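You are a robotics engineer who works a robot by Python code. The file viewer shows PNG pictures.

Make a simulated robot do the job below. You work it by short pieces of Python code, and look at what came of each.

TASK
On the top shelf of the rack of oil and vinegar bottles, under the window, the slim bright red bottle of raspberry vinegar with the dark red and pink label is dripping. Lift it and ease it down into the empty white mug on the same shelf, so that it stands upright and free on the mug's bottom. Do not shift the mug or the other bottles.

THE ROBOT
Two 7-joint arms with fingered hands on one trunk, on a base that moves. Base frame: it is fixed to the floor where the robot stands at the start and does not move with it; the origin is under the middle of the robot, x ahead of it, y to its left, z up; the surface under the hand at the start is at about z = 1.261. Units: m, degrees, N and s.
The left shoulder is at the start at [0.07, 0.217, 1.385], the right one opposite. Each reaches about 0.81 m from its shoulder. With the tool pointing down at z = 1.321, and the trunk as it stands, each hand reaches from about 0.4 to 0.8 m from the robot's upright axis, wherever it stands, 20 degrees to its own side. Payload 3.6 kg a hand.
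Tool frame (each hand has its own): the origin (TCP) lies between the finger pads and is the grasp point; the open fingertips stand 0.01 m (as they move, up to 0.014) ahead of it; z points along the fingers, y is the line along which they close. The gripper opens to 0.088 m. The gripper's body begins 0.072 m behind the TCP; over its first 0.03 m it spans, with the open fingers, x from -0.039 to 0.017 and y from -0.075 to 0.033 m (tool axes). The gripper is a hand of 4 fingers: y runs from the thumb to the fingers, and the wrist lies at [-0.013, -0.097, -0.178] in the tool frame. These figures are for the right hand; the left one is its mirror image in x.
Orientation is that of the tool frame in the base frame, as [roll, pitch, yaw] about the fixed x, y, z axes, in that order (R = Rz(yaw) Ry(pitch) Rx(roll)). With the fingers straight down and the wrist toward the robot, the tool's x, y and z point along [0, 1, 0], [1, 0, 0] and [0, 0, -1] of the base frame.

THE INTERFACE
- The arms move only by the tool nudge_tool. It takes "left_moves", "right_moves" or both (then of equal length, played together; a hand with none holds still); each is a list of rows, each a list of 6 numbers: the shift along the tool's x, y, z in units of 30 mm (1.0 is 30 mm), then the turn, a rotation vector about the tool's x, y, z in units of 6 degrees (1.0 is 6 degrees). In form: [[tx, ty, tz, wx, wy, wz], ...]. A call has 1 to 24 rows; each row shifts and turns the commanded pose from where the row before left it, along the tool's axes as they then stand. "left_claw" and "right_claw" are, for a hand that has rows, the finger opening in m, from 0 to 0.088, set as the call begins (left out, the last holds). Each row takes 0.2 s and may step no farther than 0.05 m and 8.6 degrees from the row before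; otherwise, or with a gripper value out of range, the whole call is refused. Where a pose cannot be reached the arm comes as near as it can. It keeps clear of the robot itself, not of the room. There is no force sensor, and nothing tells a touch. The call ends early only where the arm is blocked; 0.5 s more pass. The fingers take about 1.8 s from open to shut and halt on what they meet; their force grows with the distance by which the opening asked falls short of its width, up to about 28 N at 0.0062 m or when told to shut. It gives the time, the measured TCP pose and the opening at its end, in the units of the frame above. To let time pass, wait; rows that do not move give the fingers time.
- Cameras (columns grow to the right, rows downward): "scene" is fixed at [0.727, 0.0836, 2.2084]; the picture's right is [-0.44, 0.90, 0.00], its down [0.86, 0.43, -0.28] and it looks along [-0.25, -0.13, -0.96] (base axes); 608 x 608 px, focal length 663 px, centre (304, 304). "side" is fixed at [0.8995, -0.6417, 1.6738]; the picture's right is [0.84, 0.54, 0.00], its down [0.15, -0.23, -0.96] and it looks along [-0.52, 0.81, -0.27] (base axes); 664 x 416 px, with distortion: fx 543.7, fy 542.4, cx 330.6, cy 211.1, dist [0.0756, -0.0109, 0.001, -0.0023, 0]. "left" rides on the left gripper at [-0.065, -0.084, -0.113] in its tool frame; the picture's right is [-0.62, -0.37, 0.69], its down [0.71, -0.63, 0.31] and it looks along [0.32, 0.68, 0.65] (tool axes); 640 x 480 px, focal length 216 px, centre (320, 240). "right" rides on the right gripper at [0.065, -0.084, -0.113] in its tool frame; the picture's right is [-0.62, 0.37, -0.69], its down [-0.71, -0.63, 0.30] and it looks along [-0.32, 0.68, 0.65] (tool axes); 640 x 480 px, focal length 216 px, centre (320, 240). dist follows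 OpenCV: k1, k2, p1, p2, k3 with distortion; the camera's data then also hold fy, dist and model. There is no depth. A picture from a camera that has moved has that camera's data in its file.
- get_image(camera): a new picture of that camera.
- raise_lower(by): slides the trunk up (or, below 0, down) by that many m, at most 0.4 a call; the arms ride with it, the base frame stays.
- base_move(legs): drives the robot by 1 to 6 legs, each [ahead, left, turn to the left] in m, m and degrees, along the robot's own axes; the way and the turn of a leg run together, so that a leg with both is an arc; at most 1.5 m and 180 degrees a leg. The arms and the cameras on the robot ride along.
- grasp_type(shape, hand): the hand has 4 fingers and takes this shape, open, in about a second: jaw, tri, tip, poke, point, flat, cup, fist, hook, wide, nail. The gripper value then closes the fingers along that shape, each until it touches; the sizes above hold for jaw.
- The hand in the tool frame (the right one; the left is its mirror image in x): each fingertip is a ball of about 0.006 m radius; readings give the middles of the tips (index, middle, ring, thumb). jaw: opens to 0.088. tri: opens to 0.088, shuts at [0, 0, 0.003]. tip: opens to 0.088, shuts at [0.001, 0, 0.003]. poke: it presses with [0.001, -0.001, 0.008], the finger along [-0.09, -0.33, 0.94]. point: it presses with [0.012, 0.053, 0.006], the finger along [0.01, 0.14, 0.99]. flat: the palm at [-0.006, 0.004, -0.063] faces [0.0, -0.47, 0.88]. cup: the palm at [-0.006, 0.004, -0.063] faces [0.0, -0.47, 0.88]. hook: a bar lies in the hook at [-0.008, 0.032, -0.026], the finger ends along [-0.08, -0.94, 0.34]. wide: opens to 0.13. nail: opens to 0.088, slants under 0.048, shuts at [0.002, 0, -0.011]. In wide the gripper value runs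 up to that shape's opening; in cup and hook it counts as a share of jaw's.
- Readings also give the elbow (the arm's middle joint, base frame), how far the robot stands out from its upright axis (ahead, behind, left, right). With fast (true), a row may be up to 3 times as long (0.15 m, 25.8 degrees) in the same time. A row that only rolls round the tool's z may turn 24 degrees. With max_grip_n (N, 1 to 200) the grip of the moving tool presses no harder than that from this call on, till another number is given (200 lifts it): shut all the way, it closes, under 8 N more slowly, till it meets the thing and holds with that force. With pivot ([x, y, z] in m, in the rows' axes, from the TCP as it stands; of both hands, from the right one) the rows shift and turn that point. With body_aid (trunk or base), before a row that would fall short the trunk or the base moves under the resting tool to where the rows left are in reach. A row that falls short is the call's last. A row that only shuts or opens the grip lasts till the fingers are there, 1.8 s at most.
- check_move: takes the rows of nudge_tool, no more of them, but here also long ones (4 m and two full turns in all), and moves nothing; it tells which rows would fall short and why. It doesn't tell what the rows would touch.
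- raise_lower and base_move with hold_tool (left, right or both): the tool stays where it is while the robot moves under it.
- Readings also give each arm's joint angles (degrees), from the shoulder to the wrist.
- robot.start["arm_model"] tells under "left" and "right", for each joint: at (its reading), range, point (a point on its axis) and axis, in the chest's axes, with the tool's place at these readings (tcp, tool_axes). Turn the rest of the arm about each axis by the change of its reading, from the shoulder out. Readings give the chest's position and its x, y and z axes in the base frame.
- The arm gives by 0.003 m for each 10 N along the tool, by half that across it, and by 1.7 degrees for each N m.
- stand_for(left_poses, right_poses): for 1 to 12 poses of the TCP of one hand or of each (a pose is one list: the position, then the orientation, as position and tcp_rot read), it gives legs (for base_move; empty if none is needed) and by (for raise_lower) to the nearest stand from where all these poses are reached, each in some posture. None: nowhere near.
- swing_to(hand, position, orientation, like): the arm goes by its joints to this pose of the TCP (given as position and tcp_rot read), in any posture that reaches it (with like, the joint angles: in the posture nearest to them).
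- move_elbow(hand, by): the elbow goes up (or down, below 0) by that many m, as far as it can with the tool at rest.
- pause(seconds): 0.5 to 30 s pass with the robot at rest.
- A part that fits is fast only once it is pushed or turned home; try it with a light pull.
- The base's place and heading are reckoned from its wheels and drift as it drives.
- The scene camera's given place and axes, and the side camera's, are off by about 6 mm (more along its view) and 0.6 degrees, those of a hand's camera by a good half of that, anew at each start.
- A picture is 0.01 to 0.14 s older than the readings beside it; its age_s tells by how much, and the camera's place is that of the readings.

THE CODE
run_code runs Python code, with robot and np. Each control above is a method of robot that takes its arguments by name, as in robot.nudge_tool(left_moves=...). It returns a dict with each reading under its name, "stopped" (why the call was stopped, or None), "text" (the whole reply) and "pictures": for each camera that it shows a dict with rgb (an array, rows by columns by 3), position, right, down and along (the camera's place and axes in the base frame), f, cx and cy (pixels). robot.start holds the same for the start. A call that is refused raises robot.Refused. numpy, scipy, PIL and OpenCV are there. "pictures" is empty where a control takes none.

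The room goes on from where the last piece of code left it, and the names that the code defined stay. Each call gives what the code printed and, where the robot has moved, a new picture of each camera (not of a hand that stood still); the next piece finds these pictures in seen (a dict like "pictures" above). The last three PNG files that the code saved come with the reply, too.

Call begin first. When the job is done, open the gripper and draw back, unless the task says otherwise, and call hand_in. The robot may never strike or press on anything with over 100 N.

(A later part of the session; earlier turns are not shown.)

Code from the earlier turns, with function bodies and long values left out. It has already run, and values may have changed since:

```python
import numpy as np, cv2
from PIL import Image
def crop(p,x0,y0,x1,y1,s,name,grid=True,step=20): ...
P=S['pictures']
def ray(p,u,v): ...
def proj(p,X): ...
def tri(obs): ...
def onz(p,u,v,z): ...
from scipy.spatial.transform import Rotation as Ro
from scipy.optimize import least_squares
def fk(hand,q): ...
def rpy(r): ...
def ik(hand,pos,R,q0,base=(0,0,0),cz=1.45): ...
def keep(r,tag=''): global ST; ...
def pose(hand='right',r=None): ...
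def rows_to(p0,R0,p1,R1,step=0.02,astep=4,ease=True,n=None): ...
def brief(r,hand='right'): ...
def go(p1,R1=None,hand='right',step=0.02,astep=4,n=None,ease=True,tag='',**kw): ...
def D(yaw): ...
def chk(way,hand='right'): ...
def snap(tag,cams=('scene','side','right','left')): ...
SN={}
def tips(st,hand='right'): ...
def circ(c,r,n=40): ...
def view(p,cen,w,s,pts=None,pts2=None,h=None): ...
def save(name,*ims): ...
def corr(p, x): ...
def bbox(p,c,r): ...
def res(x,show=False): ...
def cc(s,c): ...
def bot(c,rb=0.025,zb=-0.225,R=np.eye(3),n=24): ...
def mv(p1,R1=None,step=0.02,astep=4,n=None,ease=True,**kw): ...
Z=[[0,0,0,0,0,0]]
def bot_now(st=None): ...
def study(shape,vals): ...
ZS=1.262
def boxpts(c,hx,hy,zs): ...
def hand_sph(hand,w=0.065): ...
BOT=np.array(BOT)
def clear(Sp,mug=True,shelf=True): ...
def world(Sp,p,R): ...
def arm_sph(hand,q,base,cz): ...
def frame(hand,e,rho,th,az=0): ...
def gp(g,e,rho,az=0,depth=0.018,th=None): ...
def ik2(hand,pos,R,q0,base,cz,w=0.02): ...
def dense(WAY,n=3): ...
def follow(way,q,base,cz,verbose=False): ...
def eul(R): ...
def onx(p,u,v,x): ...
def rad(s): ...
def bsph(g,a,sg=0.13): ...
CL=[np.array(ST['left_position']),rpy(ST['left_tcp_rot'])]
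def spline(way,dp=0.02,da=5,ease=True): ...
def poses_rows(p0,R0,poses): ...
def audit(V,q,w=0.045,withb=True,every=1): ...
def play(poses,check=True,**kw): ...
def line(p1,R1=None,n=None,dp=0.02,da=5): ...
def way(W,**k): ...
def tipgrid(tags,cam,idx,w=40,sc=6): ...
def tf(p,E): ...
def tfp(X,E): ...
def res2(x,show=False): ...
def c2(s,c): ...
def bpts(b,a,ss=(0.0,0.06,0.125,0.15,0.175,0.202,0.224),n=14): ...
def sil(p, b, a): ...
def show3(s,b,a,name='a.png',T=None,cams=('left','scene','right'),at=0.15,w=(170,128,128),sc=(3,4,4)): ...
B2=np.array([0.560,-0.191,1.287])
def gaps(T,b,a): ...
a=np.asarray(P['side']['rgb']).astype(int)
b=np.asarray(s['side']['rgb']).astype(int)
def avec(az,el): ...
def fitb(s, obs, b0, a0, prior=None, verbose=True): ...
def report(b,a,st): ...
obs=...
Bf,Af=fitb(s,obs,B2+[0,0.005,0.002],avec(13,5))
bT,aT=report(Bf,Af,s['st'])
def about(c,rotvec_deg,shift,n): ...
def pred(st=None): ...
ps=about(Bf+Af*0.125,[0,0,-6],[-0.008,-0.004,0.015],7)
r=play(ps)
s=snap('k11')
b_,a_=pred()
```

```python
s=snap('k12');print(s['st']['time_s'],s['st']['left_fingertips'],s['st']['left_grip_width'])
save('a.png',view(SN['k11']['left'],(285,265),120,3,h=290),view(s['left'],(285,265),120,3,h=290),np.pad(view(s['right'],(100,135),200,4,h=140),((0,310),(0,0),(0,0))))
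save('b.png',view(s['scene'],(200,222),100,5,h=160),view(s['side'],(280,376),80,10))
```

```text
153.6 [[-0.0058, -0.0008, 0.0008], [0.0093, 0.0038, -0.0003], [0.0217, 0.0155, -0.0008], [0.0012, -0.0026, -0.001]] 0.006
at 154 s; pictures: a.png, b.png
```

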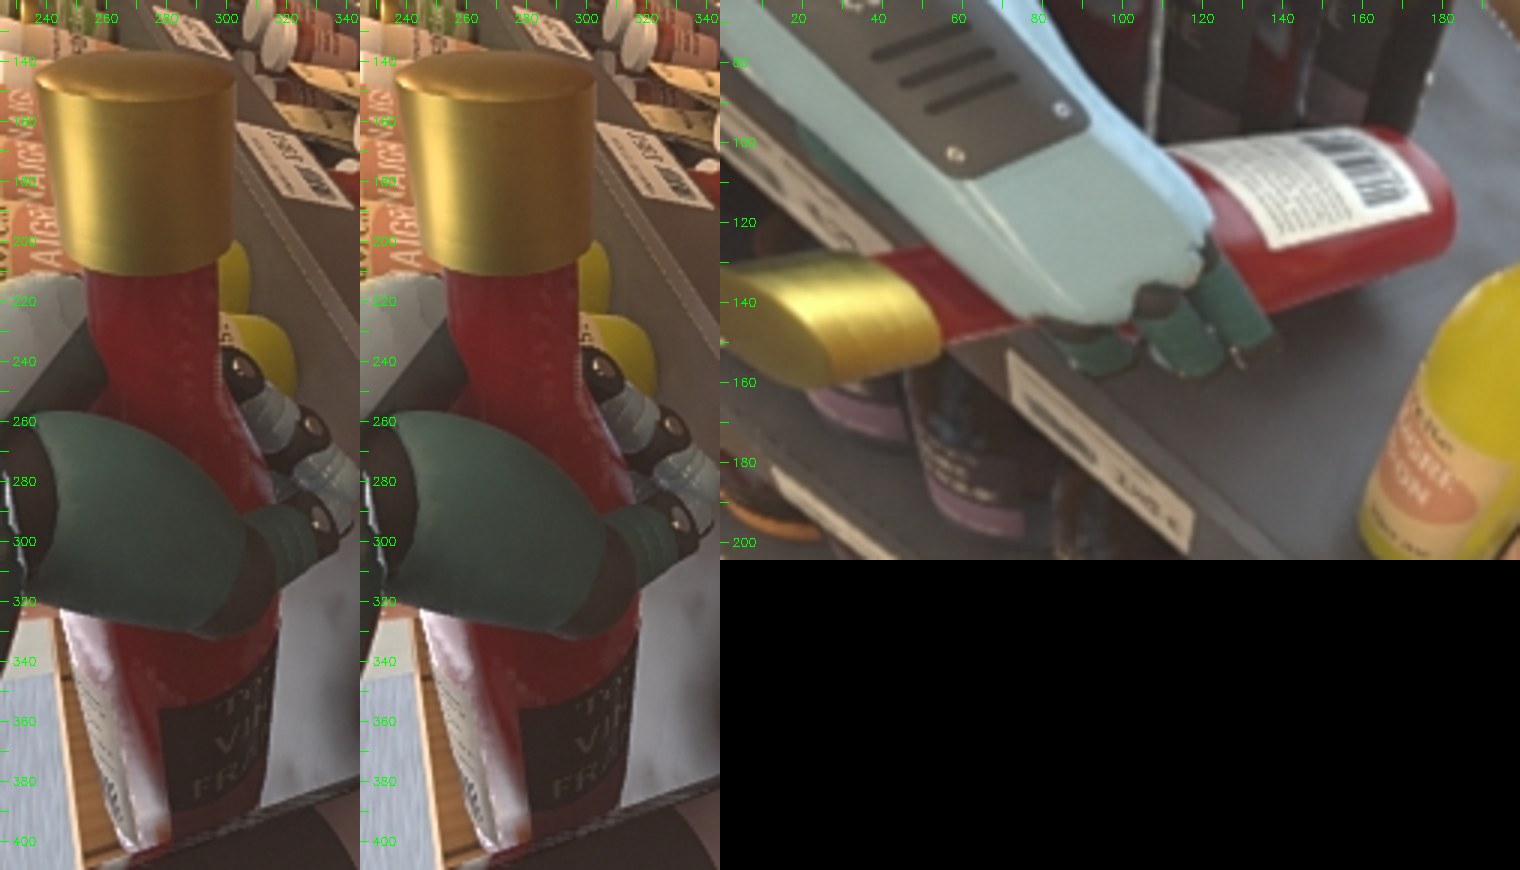

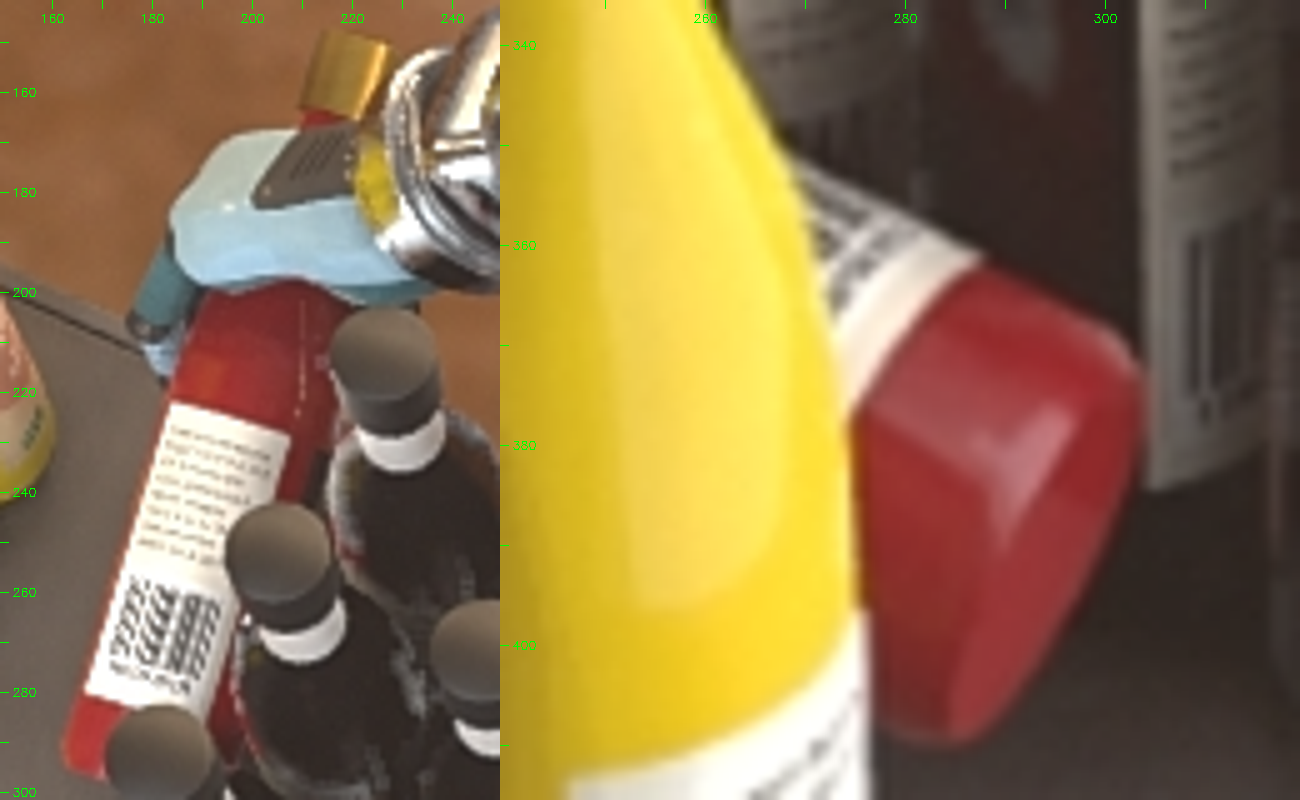

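```python
obs=[('left','cap',237.5,152),('left','cap',244.5,195),('left','cap',302.5,155),('left','cap',302.5,195),('left','e',253,216),('left','e',297.3,218),('left','e',297.5,240),('left','e',316,350),('left','e',312,385),('left','e',245,330),('left','e',254,375),
('left','low',272,211),('left','top',272,153.3),('left','top',270,136.5),
('scene','e',163,287),('scene','e',172,255),('scene','e',182,225),('scene','cap',212,155),('scene','top',220,148),('scene','low',216,164),
('side','e',270,352),('side','e',297,366),('side','base',303.5,379),('side','base',296,397),
('right','e',120,97),('right','e',148,93.5),('right','e',146,137),('right','e',170,129),('right','e',62,146),('right','e',45,123),('right','cap',40,154.5),('right','cap',20,125)]
Bf,Af=fitb(s,obs,[0.565,-0.2,1.30],avec(8,18));bT,aT=report(Bf,Af,s['st'])
show3(s,Bf,Af,T=tips(s['st'],'left'),at=0.15,w=(290,170,200),sc=(2,3,3))
print(clear(bsph(Bf+Af*0.13,Af)),'lowest',Bf[2]-0.025*np.sqrt(1-Af[2]**2))
```

```text
res mm [ 0.1 -0.  -0.3 -0.1 -0.5 -0.7 -1.   0.4 -0.3  0.6  2.3  0.1  0.1  0.7
 -0.9 -0.5 -2.2 -3.   0.5  1.4  0.1  0.2  0.6  0.3 -0.7 -0.3  0.8  0.7
 -0.2 -0.5  0.  -0.7]
base [ 0.5638 -0.1941  1.3006] a [-0.947 -0.162  0.277] elev 16.1 az 9.7 | in tool: theta 36.1 side 5.7 s0 0.1581 gT [ 0.      0.004  -0.0466]
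   tips s,gap (array([0.135, 0.123, 0.115, 0.13 ]), array([12.1,  1.1, -2.1,  6. ]))
{'bot': (7, 0, (0.53, -0.14)), 'shelf': 14, 'mug': 332} lowest 1.2766275397162443
at 154 s; pictures: a.png
```

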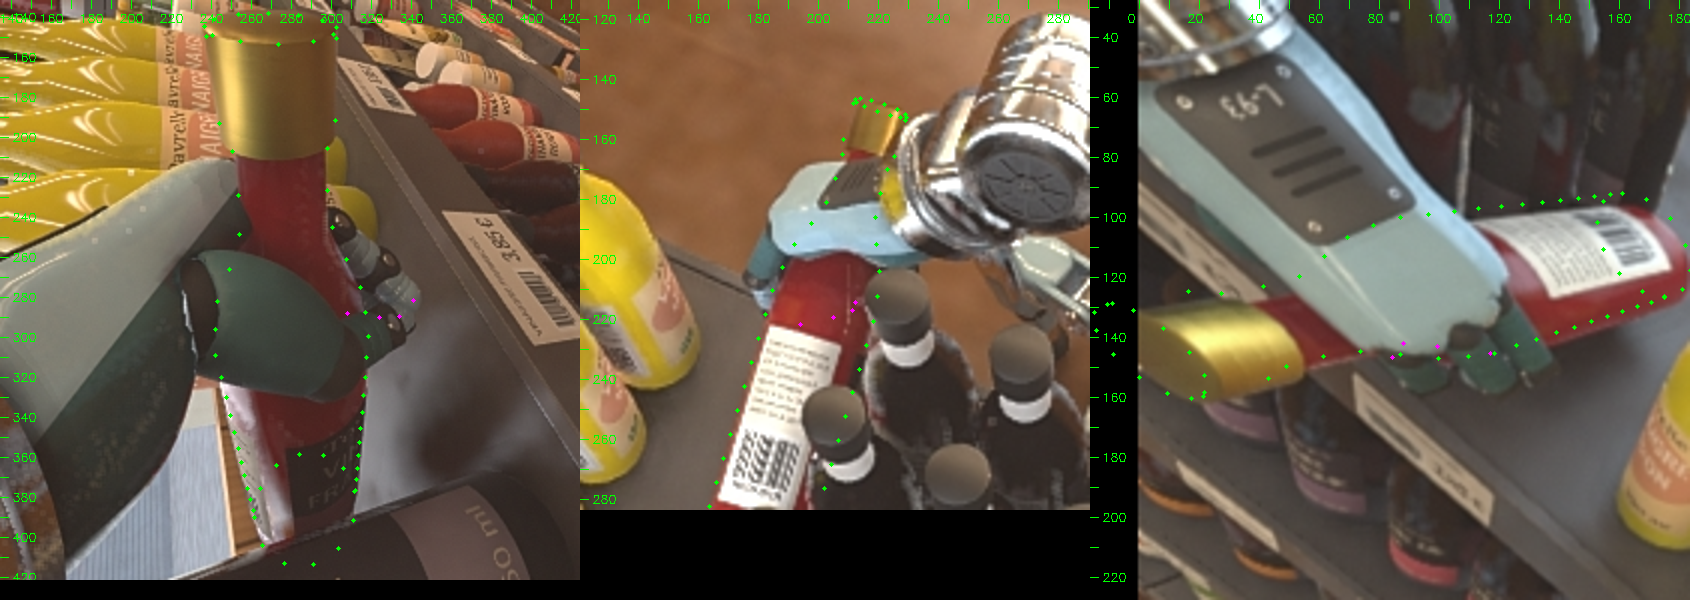

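```python
def track(s0,s1,box=(232,132,310,215)):
    x0,y0,x1,y1=box
    def m(s):
        im=np.asarray(s['left']['rgb']).astype(np.float32);return im
    a=m(s0);b=m(s1)
    def gold(im):
        hsv=cv2.cvtColor(im.astype(np.uint8),cv2.COLOR_RGB2HSV);return hsv
    A=cv2.cvtColor(a.astype(np.uint8),cv2.COLOR_RGB2GRAY)
    # the gold/red boundary under the cap, per column
    out=[]
    for im in(a,b):
        ratio=im[...,1]/(im[...,0]+1)
        col=ratio[170:250,262:290].mean(1);d=np.diff(col);i=d.argmin();w=np.clip(-d[max(i-2,0):i+3],0,None)
        out.append(170+0.5+(np.arange(max(i-2,0),i+3)[:len(w)]*w).sum()/w.sum())
    return np.round(out,2)
r=keep(robot.pause(seconds=2.0));s=snap('k13');print(s['st']['left_fingertips'],s['st']['left_grip_width'],track(SN['k12'],s))
save('a.png',view(SN['k12']['left'],(285,265),120,3,h=290),view(s['left'],(285,265),120,3,h=290))
save('b.png',view(SN['k12']['side'],(280,376),80,8),view(s['side'],(280,376),80,8))
```

```text
[[-0.0036, 0.0012, 0.0026], [0.0104, 0.0003, -0.0002], [0.0225, 0.0125, -0.0008], [0.0012, -0.0029, -0.0001]] 0.0005 [211.26 215.57]
at 156 s; pictures: scene, left, side, a.png, b.png
```

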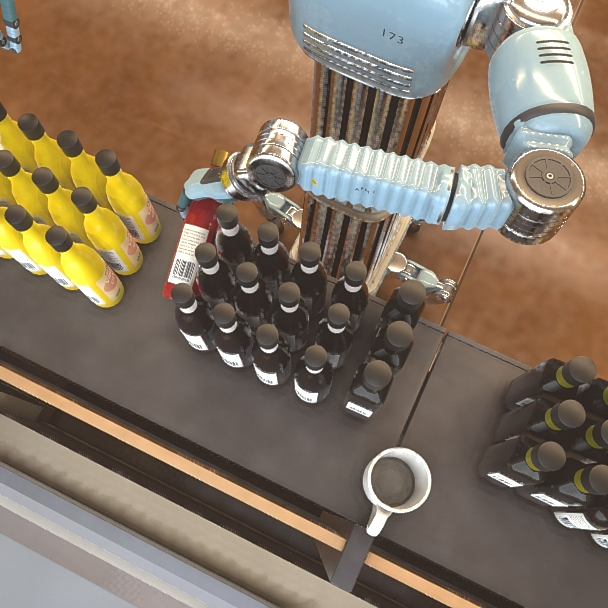

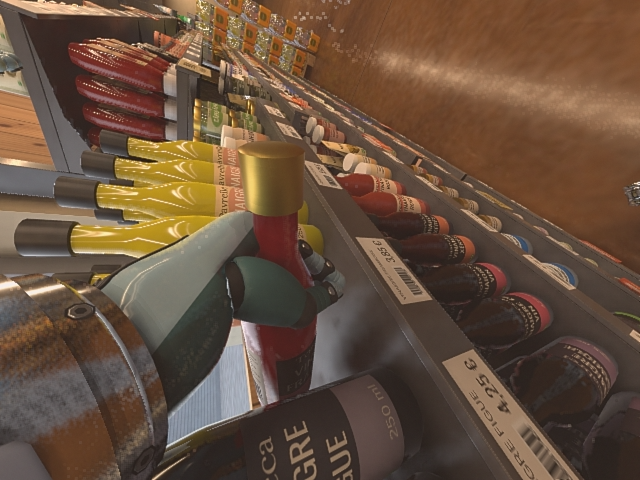

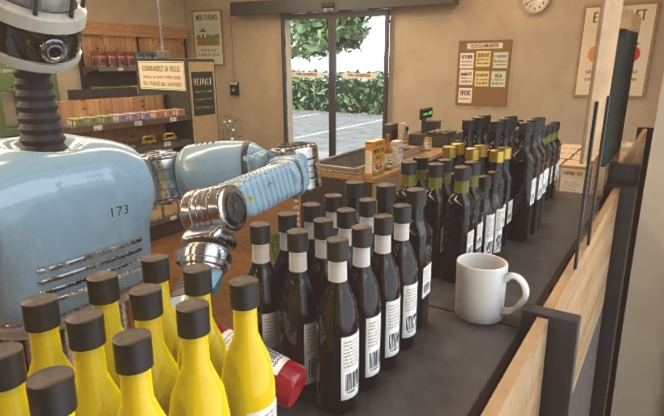

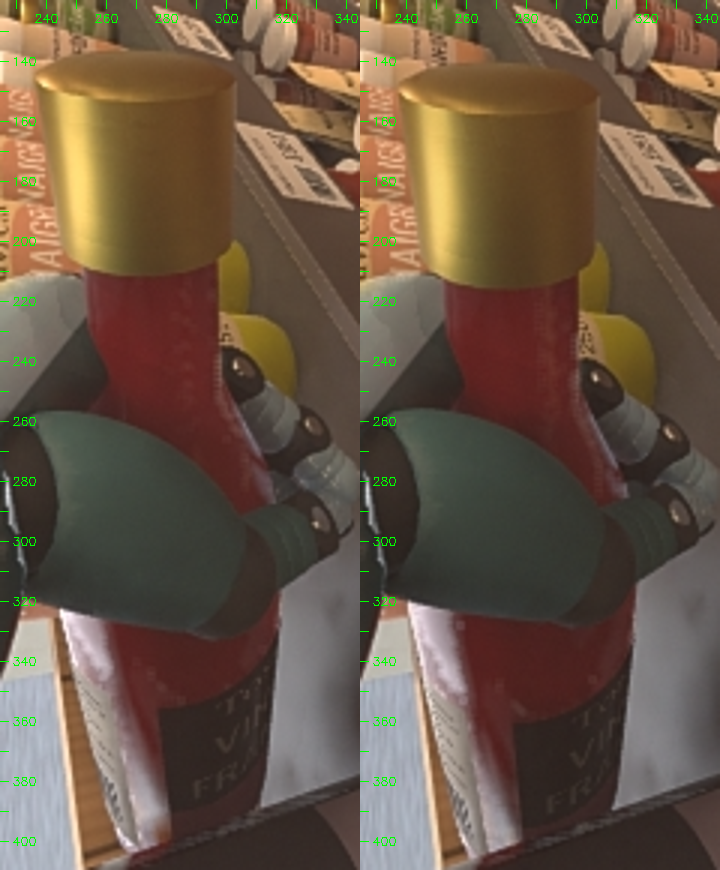

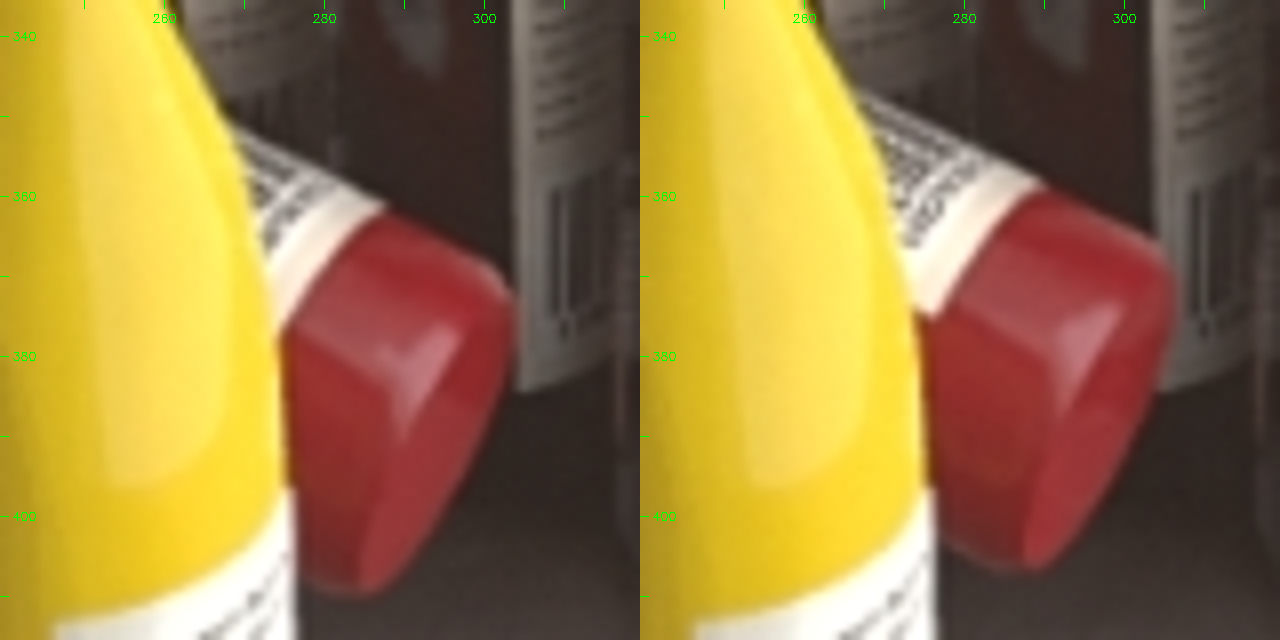

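```python
HSp=hand_sph('left',0.056)
best=[]
for sg in(0.095,0.085):
  res_=[]
  for th in(20,25,30,35,40):
    bb_=None
    for rho in(-10,-5,0,5):
      for az in(0,5,10,15):
        for gy in np.arange(-0.225,-0.205,0.003):
            a=avec(az,0);gx=0.549+a[0]*sg;g=np.array([gx,gy,1.287]);R,_=frame('left',0,rho,th,az)
            W=world(HSp,g,R);dz=(W[:,2]-W[:,3]).min()-(ZS+0.002);pp=g+R[:,2]*dz/(-R[2,2])
            c=clear(world(HSp,pp,R),mug=False,shelf=False)['bot'];cb=clear(bsph(g,a,sg),mug=False,shelf=False)['bot'][0]
            sc=min(c[0],cb+3)
            if bb_ is None or sc>bb_[0]:bb_=(sc,c,cb,rho,az,round(gy,3),round(dz/(-R[2,2]),4))
    print(sg,th,bb_)
```

```text
0.095 20 (5, (5, 13, (0.48, -0.3)), 12, -10, 10, np.float64(-0.219), np.float64(0.0072))
0.095 25 (10, (10, 22, (0.48, -0.3)), 16, -10, 5, np.float64(-0.216), np.float64(0.0071))
0.095 30 (12, (12, 40, (0.47, -0.14)), 9, 5, 10, np.float64(-0.216), np.float64(0.0143))
0.095 35 (12, (12, 27, (0.47, -0.14)), 9, 5, 10, np.float64(-0.216), np.float64(0.0152))
0.095 40 (11, (11, 27, (0.47, -0.14)), 23, -10, 0, np.float64(-0.216), np.float64(0.0075))
0.085 20 (2, (2, 52, (0.47, -0.14)), 7, -10, 15, np.float64(-0.219), np.float64(0.0072))
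0.085 25 (5, (5, 13, (0.48, -0.3)), 10, -10, 10, np.float64(-0.216), np.float64(0.0071))
0.085 30 (8, (8, 13, (0.48, -0.3)), 7, 5, 15, np.float64(-0.219), np.float64(0.0143))
0.085 35 (8, (8, 22, (0.48, -0.3)), 23, -10, 0, np.float64(-0.216), np.float64(0.0073))
0.085 40 (9, (9, 22, (0.48, -0.3)), 23, -10, 0, np.float64(-0.216), np.float64(0.0075))
at 156 s; pictures: none, as the robot has not moved
```

```python
bT=bT-aT*0.002
R,_=frame('left',0,0,25,3.5);p=np.array([0.421,-0.2215,1.277])
b_=p+R@bT;a_=R@aT;print(b_,a_,'lowest',b_[2]-0.025,clear(bsph(b_+a_*0.13,a_)),clear(world(hand_sph('left',0.06),p,R)))
r=play(line(p,R,n=7),max_grip_n=12,left_claw=0.0);print(r['left_fingertips'])
s=snap('k14');b_,a_=pred();show3(s,b_,a_,T=tips(s['st'],'left'),at=0.13,w=(290,170,200),sc=(2,3,3))
```

```text
[ 0.55667421 -0.20136566  1.28852715] [-0.96859271 -0.15834381  0.19171699] lowest 1.263527146635338 {'bot': (12, 0, (0.53, -0.14)), 'shelf': 1, 'mug': 341} {'bot': (23, 19, (0.48, -0.3)), 'shelf': 4, 'mug': 355}
t 157.5 stopped None [0.4203, -0.2196, 1.2777] [-180.0, -24.8, 3.4] grip 0.0 q [95.5, 27.0, -95.3, 110.6, 69.5, -47.8, -1.5] chest [-0.0454, -0.1284, 1.4456]
   err mm [-0.7  1.9  0.7] deg [-0.   0.2 -0.1] elbow [0.2815, 0.187, 1.4657]
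[[-0.0055, 0.0015, 0.0036], [0.0091, 0.0015, 0.0009], [0.0225, 0.0125, -0.0008], [0.0002, -0.0043, 0.0016]]
at 158 s; pictures: scene, left, side, a.png
```

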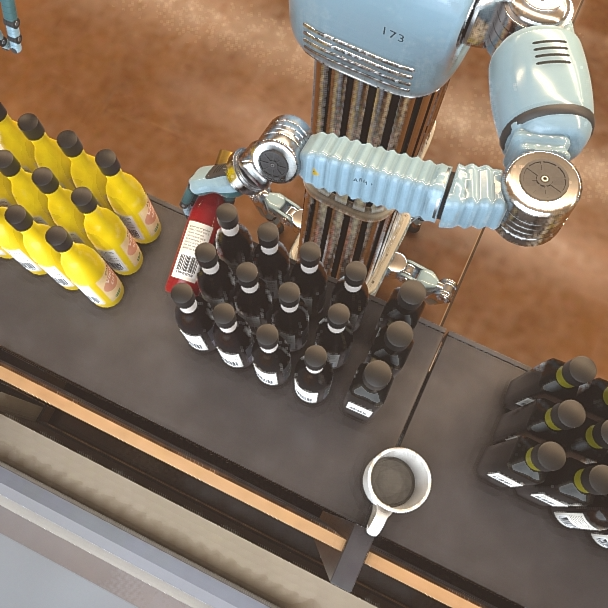

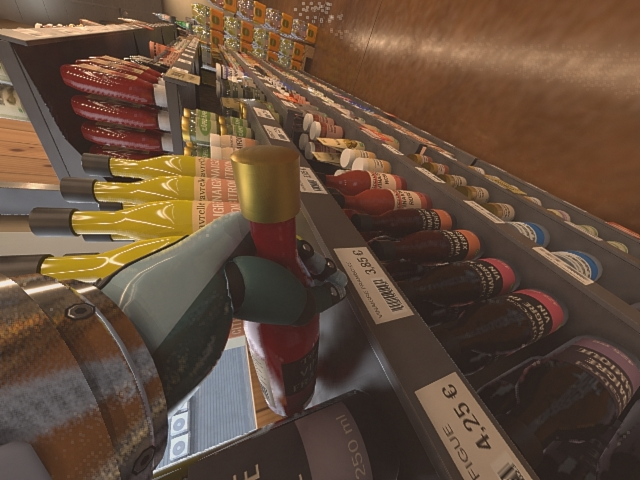

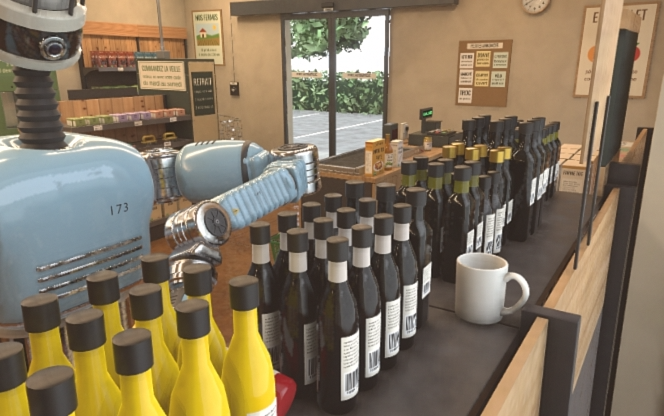

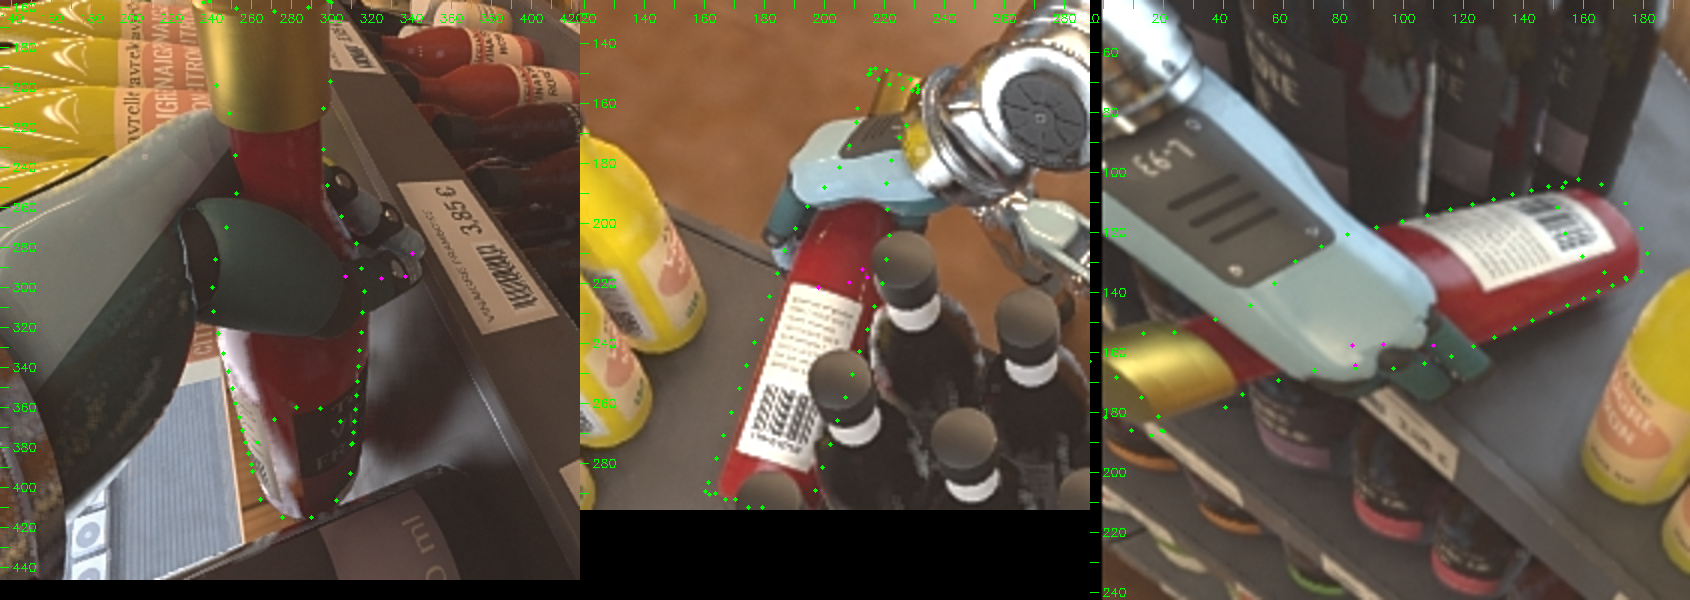

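```python
r=play(line(CL[0]+[0.001,-0.002,-0.001],n=2))
for w in(0.008,0.014,0.020,0.026):
    r=keep(robot.nudge_tool(left_moves=Z*2,left_claw=w));print(w,r['left_grip_width'],r['left_fingertips'])
s=snap('k15');b_=np.array([0.556,-0.197,1.287]);a_=avec(9,4);show3(s,b_,a_,T=tips(s['st'],'left'),at=0.13,w=(290,170,200),sc=(2,3,3))
```

```text
t 159.0 stopped None [0.4212, -0.2222, 1.2769] [-180.0, -25.0, 3.4] grip 0.0 q [95.4, 26.6, -95.4, 110.1, 69.3, -47.7, -1.5] chest [-0.0455, -0.1284, 1.4456]
   err mm [-0.8  1.3  0.9] deg [ 0.   0.  -0.1] elbow [0.2835, 0.1862, 1.4666]
0.008 0.0064 [[-0.005, 0.0054, 0.0019], [0.009, 0.0061, 0.0022], [0.0238, 0.0195, 0.0002], [-0.0011, -0.0061, 0.0004]]
0.014 0.0157 [[-0.0048, 0.0127, 0.0033], [0.0088, 0.0127, 0.0026], [0.0226, 0.0137, 0.0008], [-0.0005, -0.0162, 0.0027]]
0.02 0.0215 [[-0.0049, 0.0155, 0.0029], [0.0085, 0.0151, 0.0026], [0.0232, 0.0177, -0.0008], [-0.001, -0.0204, 0.003]]
0.026 0.0266 [[-0.0046, 0.0181, 0.0027], [0.0084, 0.019, 0.003], [0.0227, 0.0196, 0.0002], [0.0014, -0.0192, 0.0017]]
at 165 s; pictures: scene, left, side, a.png
```

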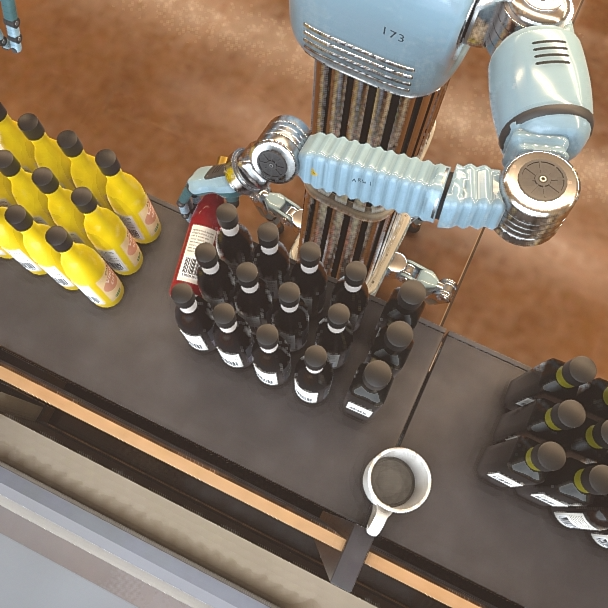

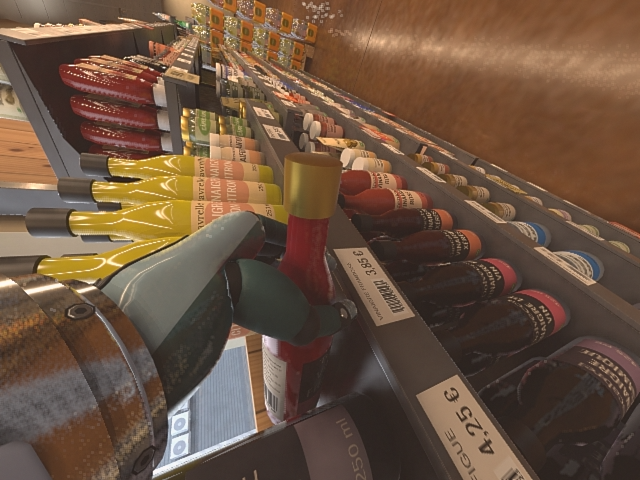

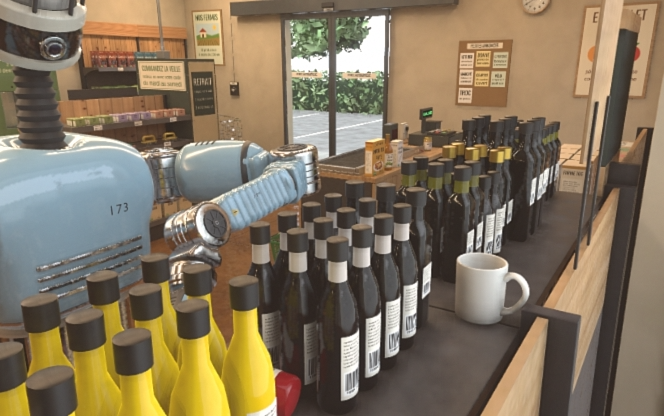

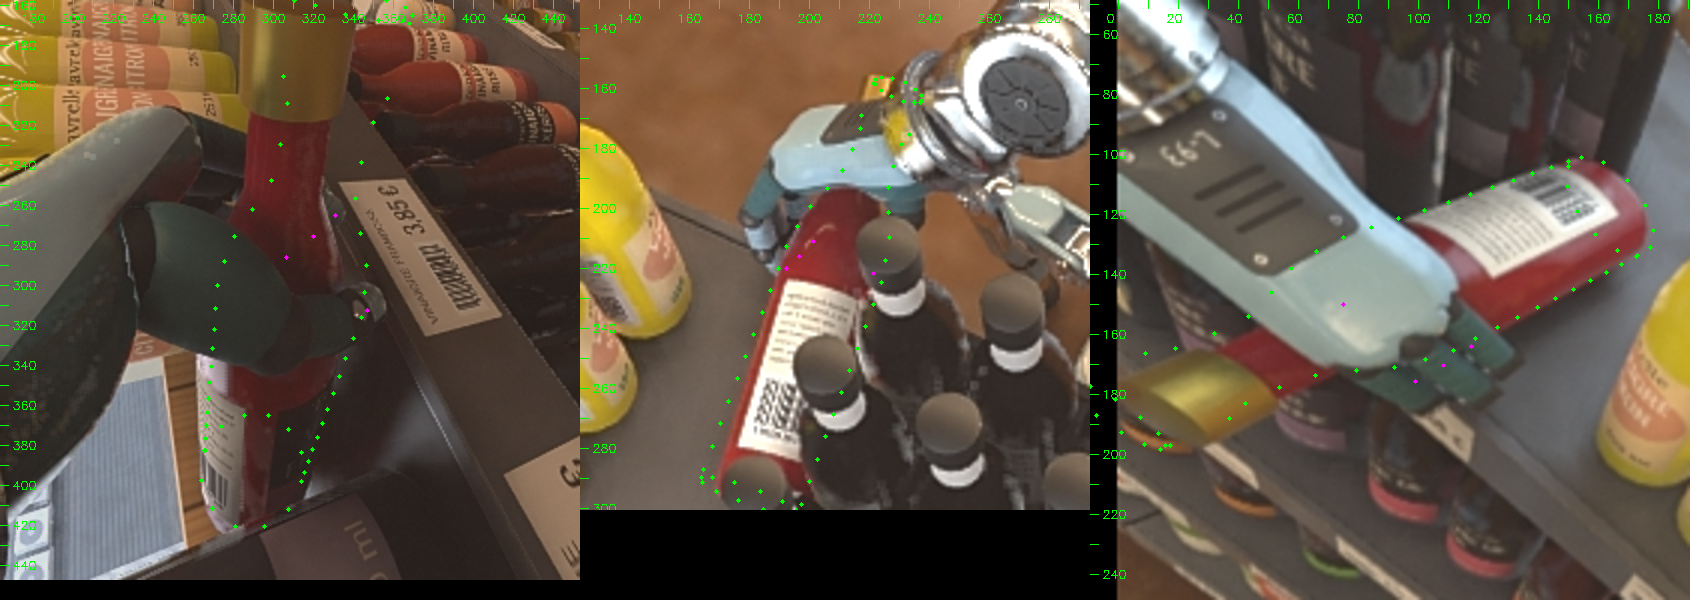

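```python
for w in(0.031,0.036,0.041,0.047,0.054):
    r=keep(robot.nudge_tool(left_moves=Z*2,left_claw=w));print(w,r['left_grip_width'],r['left_fingertips'])
s0_=snap('k16a');r=keep(robot.pause(seconds=1.5))
s=snap('k16');b_=np.array([0.556,-0.191,1.287]);a_=avec(12,0);show3(s,b_,a_,T=tips(s['st'],'left'),at=0.13,w=(290,170,200),sc=(2,3,3))
save('b.png',view(s0_['left'],(315,290),130,3,h=290),view(s['left'],(315,290),130,3,h=290),np.pad(view(s['scene'],(205,225),100,5,h=160),((0,70),(0,0),(0,0))))
```

```text
0.031 0.031 [[-0.0054, 0.021, 0.0022], [0.009, 0.0221, 0.0035], [0.0226, 0.0235, -0.0004], [0.0004, -0.0242, 0.0023]]
0.036 0.0358 [[-0.005, 0.0235, 0.003], [0.0092, 0.025, 0.0024], [0.0227, 0.0254, 0.0], [0.0004, -0.0244, 0.0012]]
0.041 0.0412 [[-0.0052, 0.0264, 0.003], [0.009, 0.0267, 0.0045], [0.0226, 0.027, -0.0001], [0.0013, -0.0282, 0.0021]]
0.047 0.0465 [[-0.0057, 0.0282, 0.0037], [0.0091, 0.0288, 0.0034], [0.0228, 0.0299, -0.0012], [0.0003, -0.0295, 0.0031]]
0.054 0.0545 [[-0.0061, 0.0332, 0.0031], [0.0087, 0.0336, 0.0027], [0.023, 0.0335, 0.0001], [0.0003, -0.0341, 0.0034]]
at 171 s; pictures: scene, left, side, a.png, b.png
```

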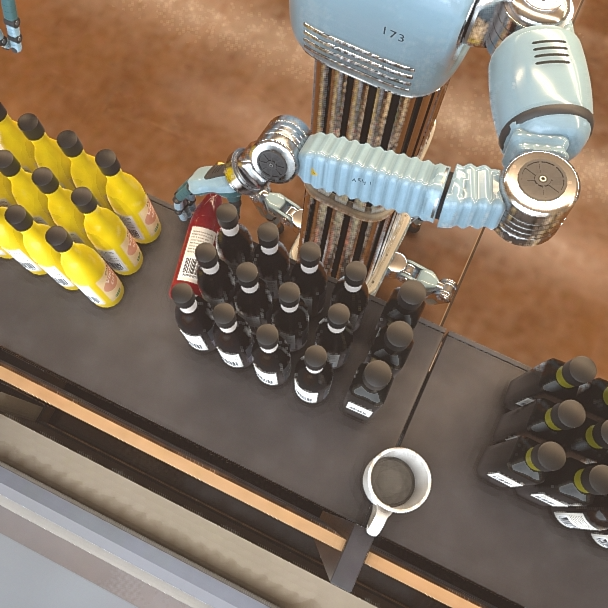

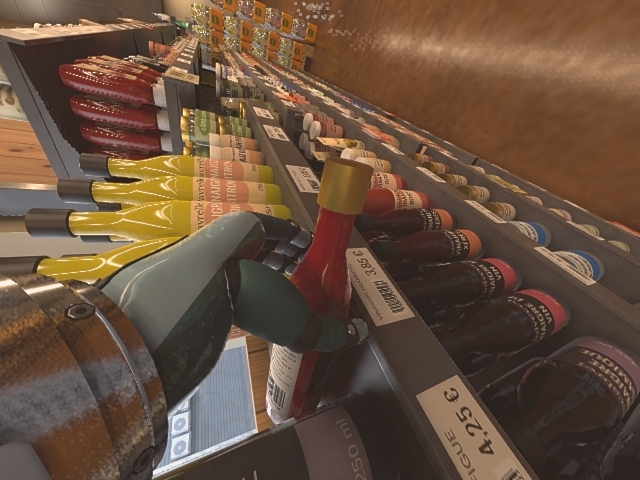

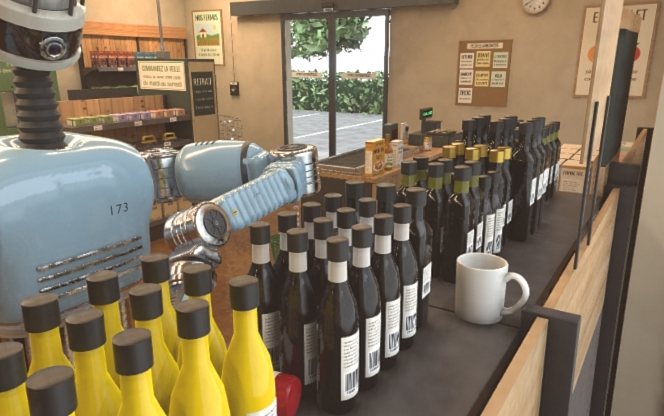

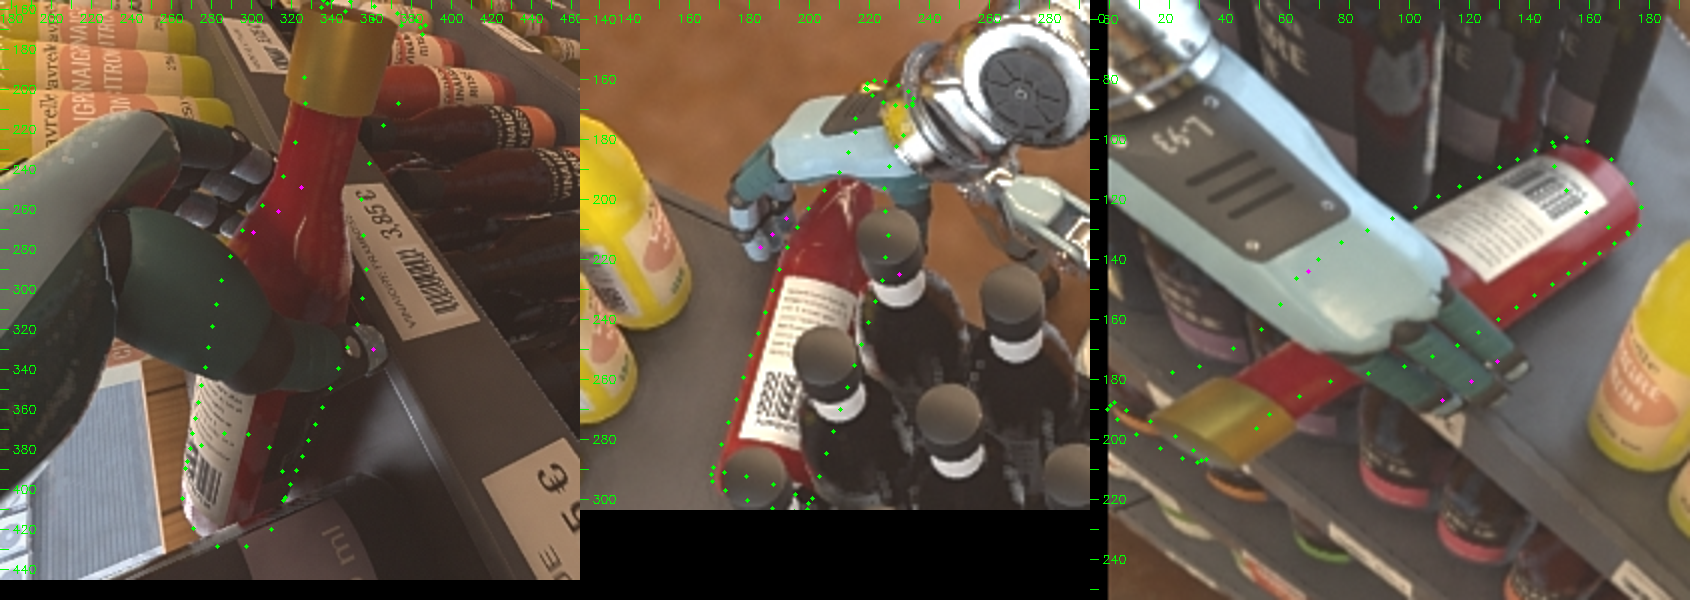

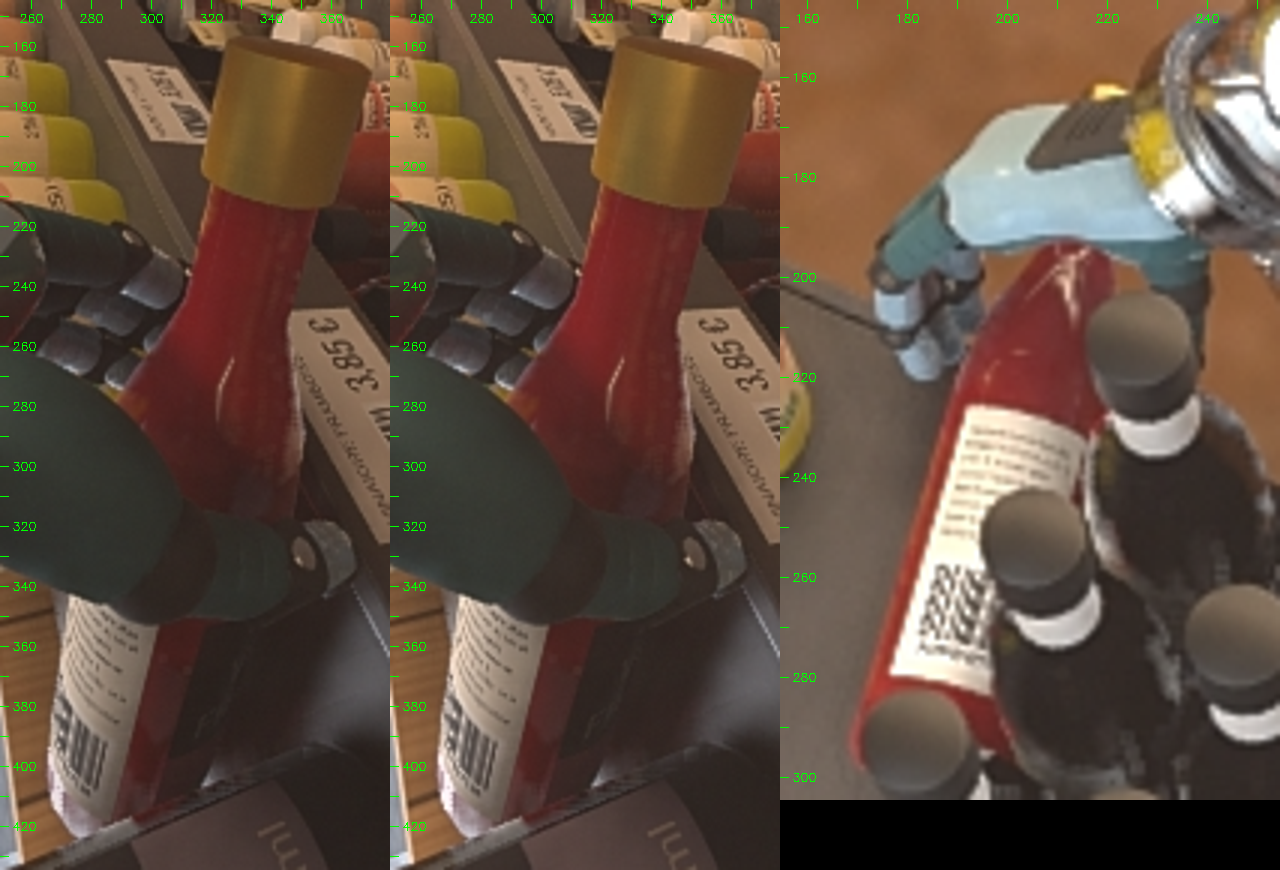

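```python
obs=[('left','cap',323,166),('left','cap',317,197),('left','cap',371,176),('left','cap',362,205),('left','e',319,212),('left','e',312,243),('left','e',353,222),('left','e',348,245),('left','e',298,267),('left','e',351,288),('left','e',267,385),('left','e',272,347),
('left','low',340,213),('left','top',345,158.3),
('scene','e',169.5,290),('scene','e',179.5,255),('scene','e',188,227),('scene','e',201,203),('scene','top',221,161.5),('scene','base',171,298)]
Bf,Af=fitb(s,obs,b_,a_);report(Bf,Af,s['st'])
show3(s,Bf,Af,T=tips(s['st'],'left'),at=0.13,w=(290,170,200),sc=(2,3,3))
print(clear(bsph(Bf+Af*0.13,Af)))
B3=Bf.copy();B3[2]=1.287;A3=Af.copy();A3[2]=0;A3/=np.linalg.norm(A3);AZ3=np.degrees(np.arctan2(-A3[1],-A3[0]))
def graspopt(B3,A3,sg,ths=(25,30,35,40),rhos=(0,5,10),daz=(-5,0,5)):
    az0=np.degrees(np.arctan2(-A3[1],-A3[0]));g=B3+A3*sg
    for th in ths:
        o=[]
        for rho in rhos:
            for d in daz:
                R,_=frame('left',0,rho,th,az0+d);W=world(HSp,g,R);dz=(W[:,2]-W[:,3]).min()-(ZS+0.002);pp=g+R[:,2]*dz/(-R[2,2])
                o.append((rho,d,clear(world(HSp,pp,R),mug=False,shelf=False)['bot'][:2]))
        print(sg,th,o)
graspopt(B3,A3,0.097);print();graspopt(B3+[0,-0.008,0],A3,0.097)
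```

```text
res mm [ 0.1  0.1 -0.6 -0.8 -0.8 -1.  -1.2 -0.3 -2.  -0.4 -0.   0.4  0.8  1.8
  0.4  0.4 -0.4 -4.1  0.9  0.2]
base [ 0.5584 -0.1866  1.2888] a [-0.968 -0.251  0.003] elev 0.2 az 14.5 | in tool: theta 25.2 side 11.1 s0 0.1494 gT [ 0.      0.0004 -0.0144]
   tips s,gap (array([0.154, 0.141, 0.129, 0.135]), array([12.2,  8.6,  7.5,  6.4]))
{'bot': (-1, 0, (0.53, -0.14)), 'shelf': 0, 'mug': 327}
0.097 25 [(0, -5, (-5, 51)), (0, 0, (1, 40)), (0, 5, (6, 40)), (5, -5, (-6, 40)), (5, 0, (-1, 40)), (5, 5, (4, 40)), (10, -5, (-6, 40)), (10, 0, (-1, 40)), (10, 5, (5, 39))]
0.097 30 [(0, -5, (4, 40)), (0, 0, (5, 27)), (0, 5, (6, 27)), (5, -5, (1, 40)), (5, 0, (6, 28)), (5, 5, (7, 27)), (10, -5, (2, 40)), (10, 0, (7, 28)), (10, 5, (9, 27))]
0.097 35 [(0, -5, (4, 28)), (0, 0, (4, 27)), (0, 5, (5, 27)), (5, -5, (4, 29)), (5, 0, (5, 28)), (5, 5, (6, 27)), (10, -5, (5, 29)), (10, 0, (7, 28)), (10, 5, (8, 27))]
0.097 40 [(0, -5, (3, 28)), (0, 0, (3, 27)), (0, 5, (4, 27)), (5, -5, (4, 28)), (5, 0, (4, 27)), (5, 5, (5, 27)), (10, -5, (5, 29)), (10, 0, (6, 28)), (10, 5, (7, 27))]

0.097 25 [(0, -5, (-2, 51)), (0, 0, (4, 51)), (0, 5, (7, 13)), (5, -5, (-3, 51)), (5, 0, (3, 40)), (5, 5, (8, 40)), (10, -5, (-4, 40)), (10, 0, (2, 40)), (10, 5, (8, 40))]
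0.097 30 [(0, -5, (6, 13)), (0, 0, (6, 13)), (0, 5, (7, 13)), (5, -5, (5, 40)), (5, 0, (8, 13)), (5, 5, (9, 13)), (10, -5, (4, 40)), (10, 0, (10, 40)), (10, 5, (11, 13))]
0.097 35 [(0, -5, (6, 13)), (0, 0, (6, 13)), (0, 5, (6, 13)), (5, -5, (8, 13)), (5, 0, (8, 13)), (5, 5, (8, 13)), (10, -5, (11, 13)), (10, 0, (10, 13)), (10, 5, (10, 13))]
0.097 40 [(0, -5, (6, 13)), (0, 0, (6, 13)), (0, 5, (6, 13)), (5, -5, (8, 13)), (5, 0, (8, 13)), (5, 5, (8, 13)), (10, -5, (11, 13)), (10, 0, (10, 13)), (10, 5, (10, 13))]
at 171 s; pictures: a.png
```

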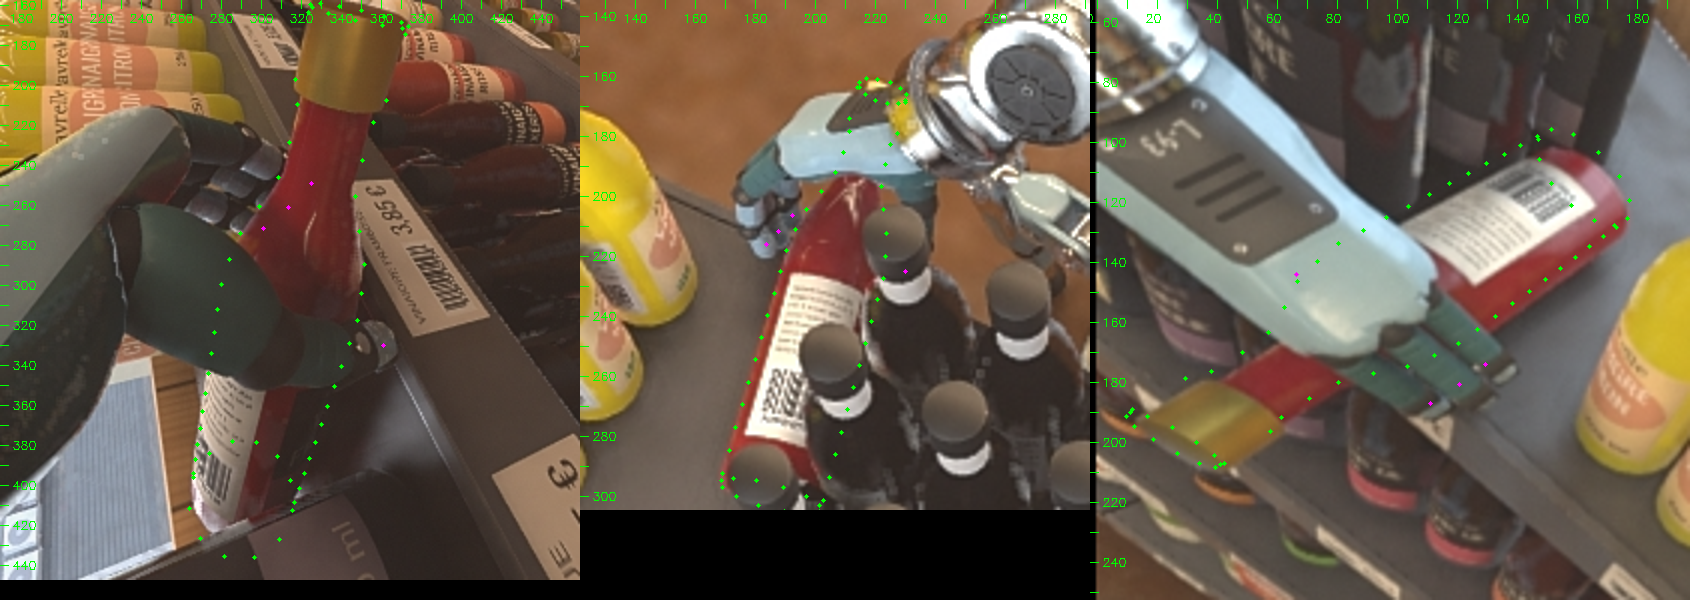

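```python
def gpose(B,A,sg,th,rho,daz,lift=0.002,HS=None):
    HS=HSp if HS is None else HS
    az0=np.degrees(np.arctan2(-A[1],-A[0]));g=B+A*sg
    R,_=frame('left',0,rho,th,az0+daz);W=world(HS,g,R);dz=(W[:,2]-W[:,3]).min()-(ZS+lift);d=dz/(-R[2,2]);return g+R[:,2]*d,R,d
def handgap(p,R,B,A,w):
    W=world(hand_sph('left',w),p,R);d=W[:,:3]-B;ss=np.clip(d@A,0,0.224);g=np.linalg.norm(d-np.outer(ss,A),axis=1)-rad(ss)-W[:,3];return round(g.min()*1000,1),int(g.argmin())
for sg in(0.14,0.12,0.097):
    p,R,d=gpose(B3,A3,sg,31,7,1.5);print(sg,p.round(4),round(d,4),clear(world(hand_sph('left',0.058),p,R),mug=False),handgap(p,R,B3,A3,0.058))
r=keep(robot.nudge_tool(left_moves=Z*2,left_claw=0.059,max_grip_n=200))
p1,R1,_=gpose(B3,A3,0.14,31,7,1.5,0.004);p2,R2,_=gpose(B3,A3,0.115,31,7,1.5,0.003)
r=play(line(p1,R1,n=6));r=play(line(p2,R2,n=5))
s=snap('k17');T=tips(s['st'],'left');print(gaps(T,B3,A3));show3(s,B3,A3,T=T,at=0.14,w=(290,170,200),sc=(2,3,3))
p=c2(s,'left');K=BOT[12];save('b.png',view(p,(340,340),280,3,T,np.vstack([circ([K[0],K[1],z],0.025,30) for z in(1.265,1.30,1.34)])))
```

```text
0.14 [ 0.4297 -0.2212  1.2758] 0.0131 {'bot': (22, 10, (0.48, -0.3)), 'shelf': 2} (np.float64(3.3), 18)
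0.12 [ 0.4491 -0.2162  1.2758] 0.0131 {'bot': (18, 12, (0.48, -0.3)), 'shelf': 2} (np.float64(3.3), 18)
0.097 [ 0.4713 -0.2104  1.2758] 0.0131 {'bot': (6, 27, (0.47, -0.14)), 'shelf': 2} (np.float64(3.3), 18)
t 173.8 stopped None [0.4258, -0.2211, 1.278] [171.6, -30.6, 20.2] grip 0.0598 q [91.4, 27.2, -95.7, 116.3, 43.0, -52.8, 24.4] chest [-0.0471, -0.1297, 1.4503]
   err mm [-2.7  0.2  0.2] deg [-0.2  0.1 -0.2] elbow [0.286, 0.1904, 1.4551]
t 175.2 stopped None [0.4529, -0.2148, 1.2768] [171.6, -30.6, 20.2] grip 0.0598 q [91.2, 27.8, -95.8, 112.0, 45.3, -49.3, 20.1] chest [-0.0468, -0.1298, 1.4502]
   err mm [-0.4  0.2 -0. ] deg [-0.2  0.1 -0.2] elbow [0.281, 0.1902, 1.4554]
(array([0.111, 0.099, 0.089, 0.109]), array([6.1, 4.4, 4.6, 7.8]))
at 175 s; pictures: scene, left, side, a.png, b.png
```

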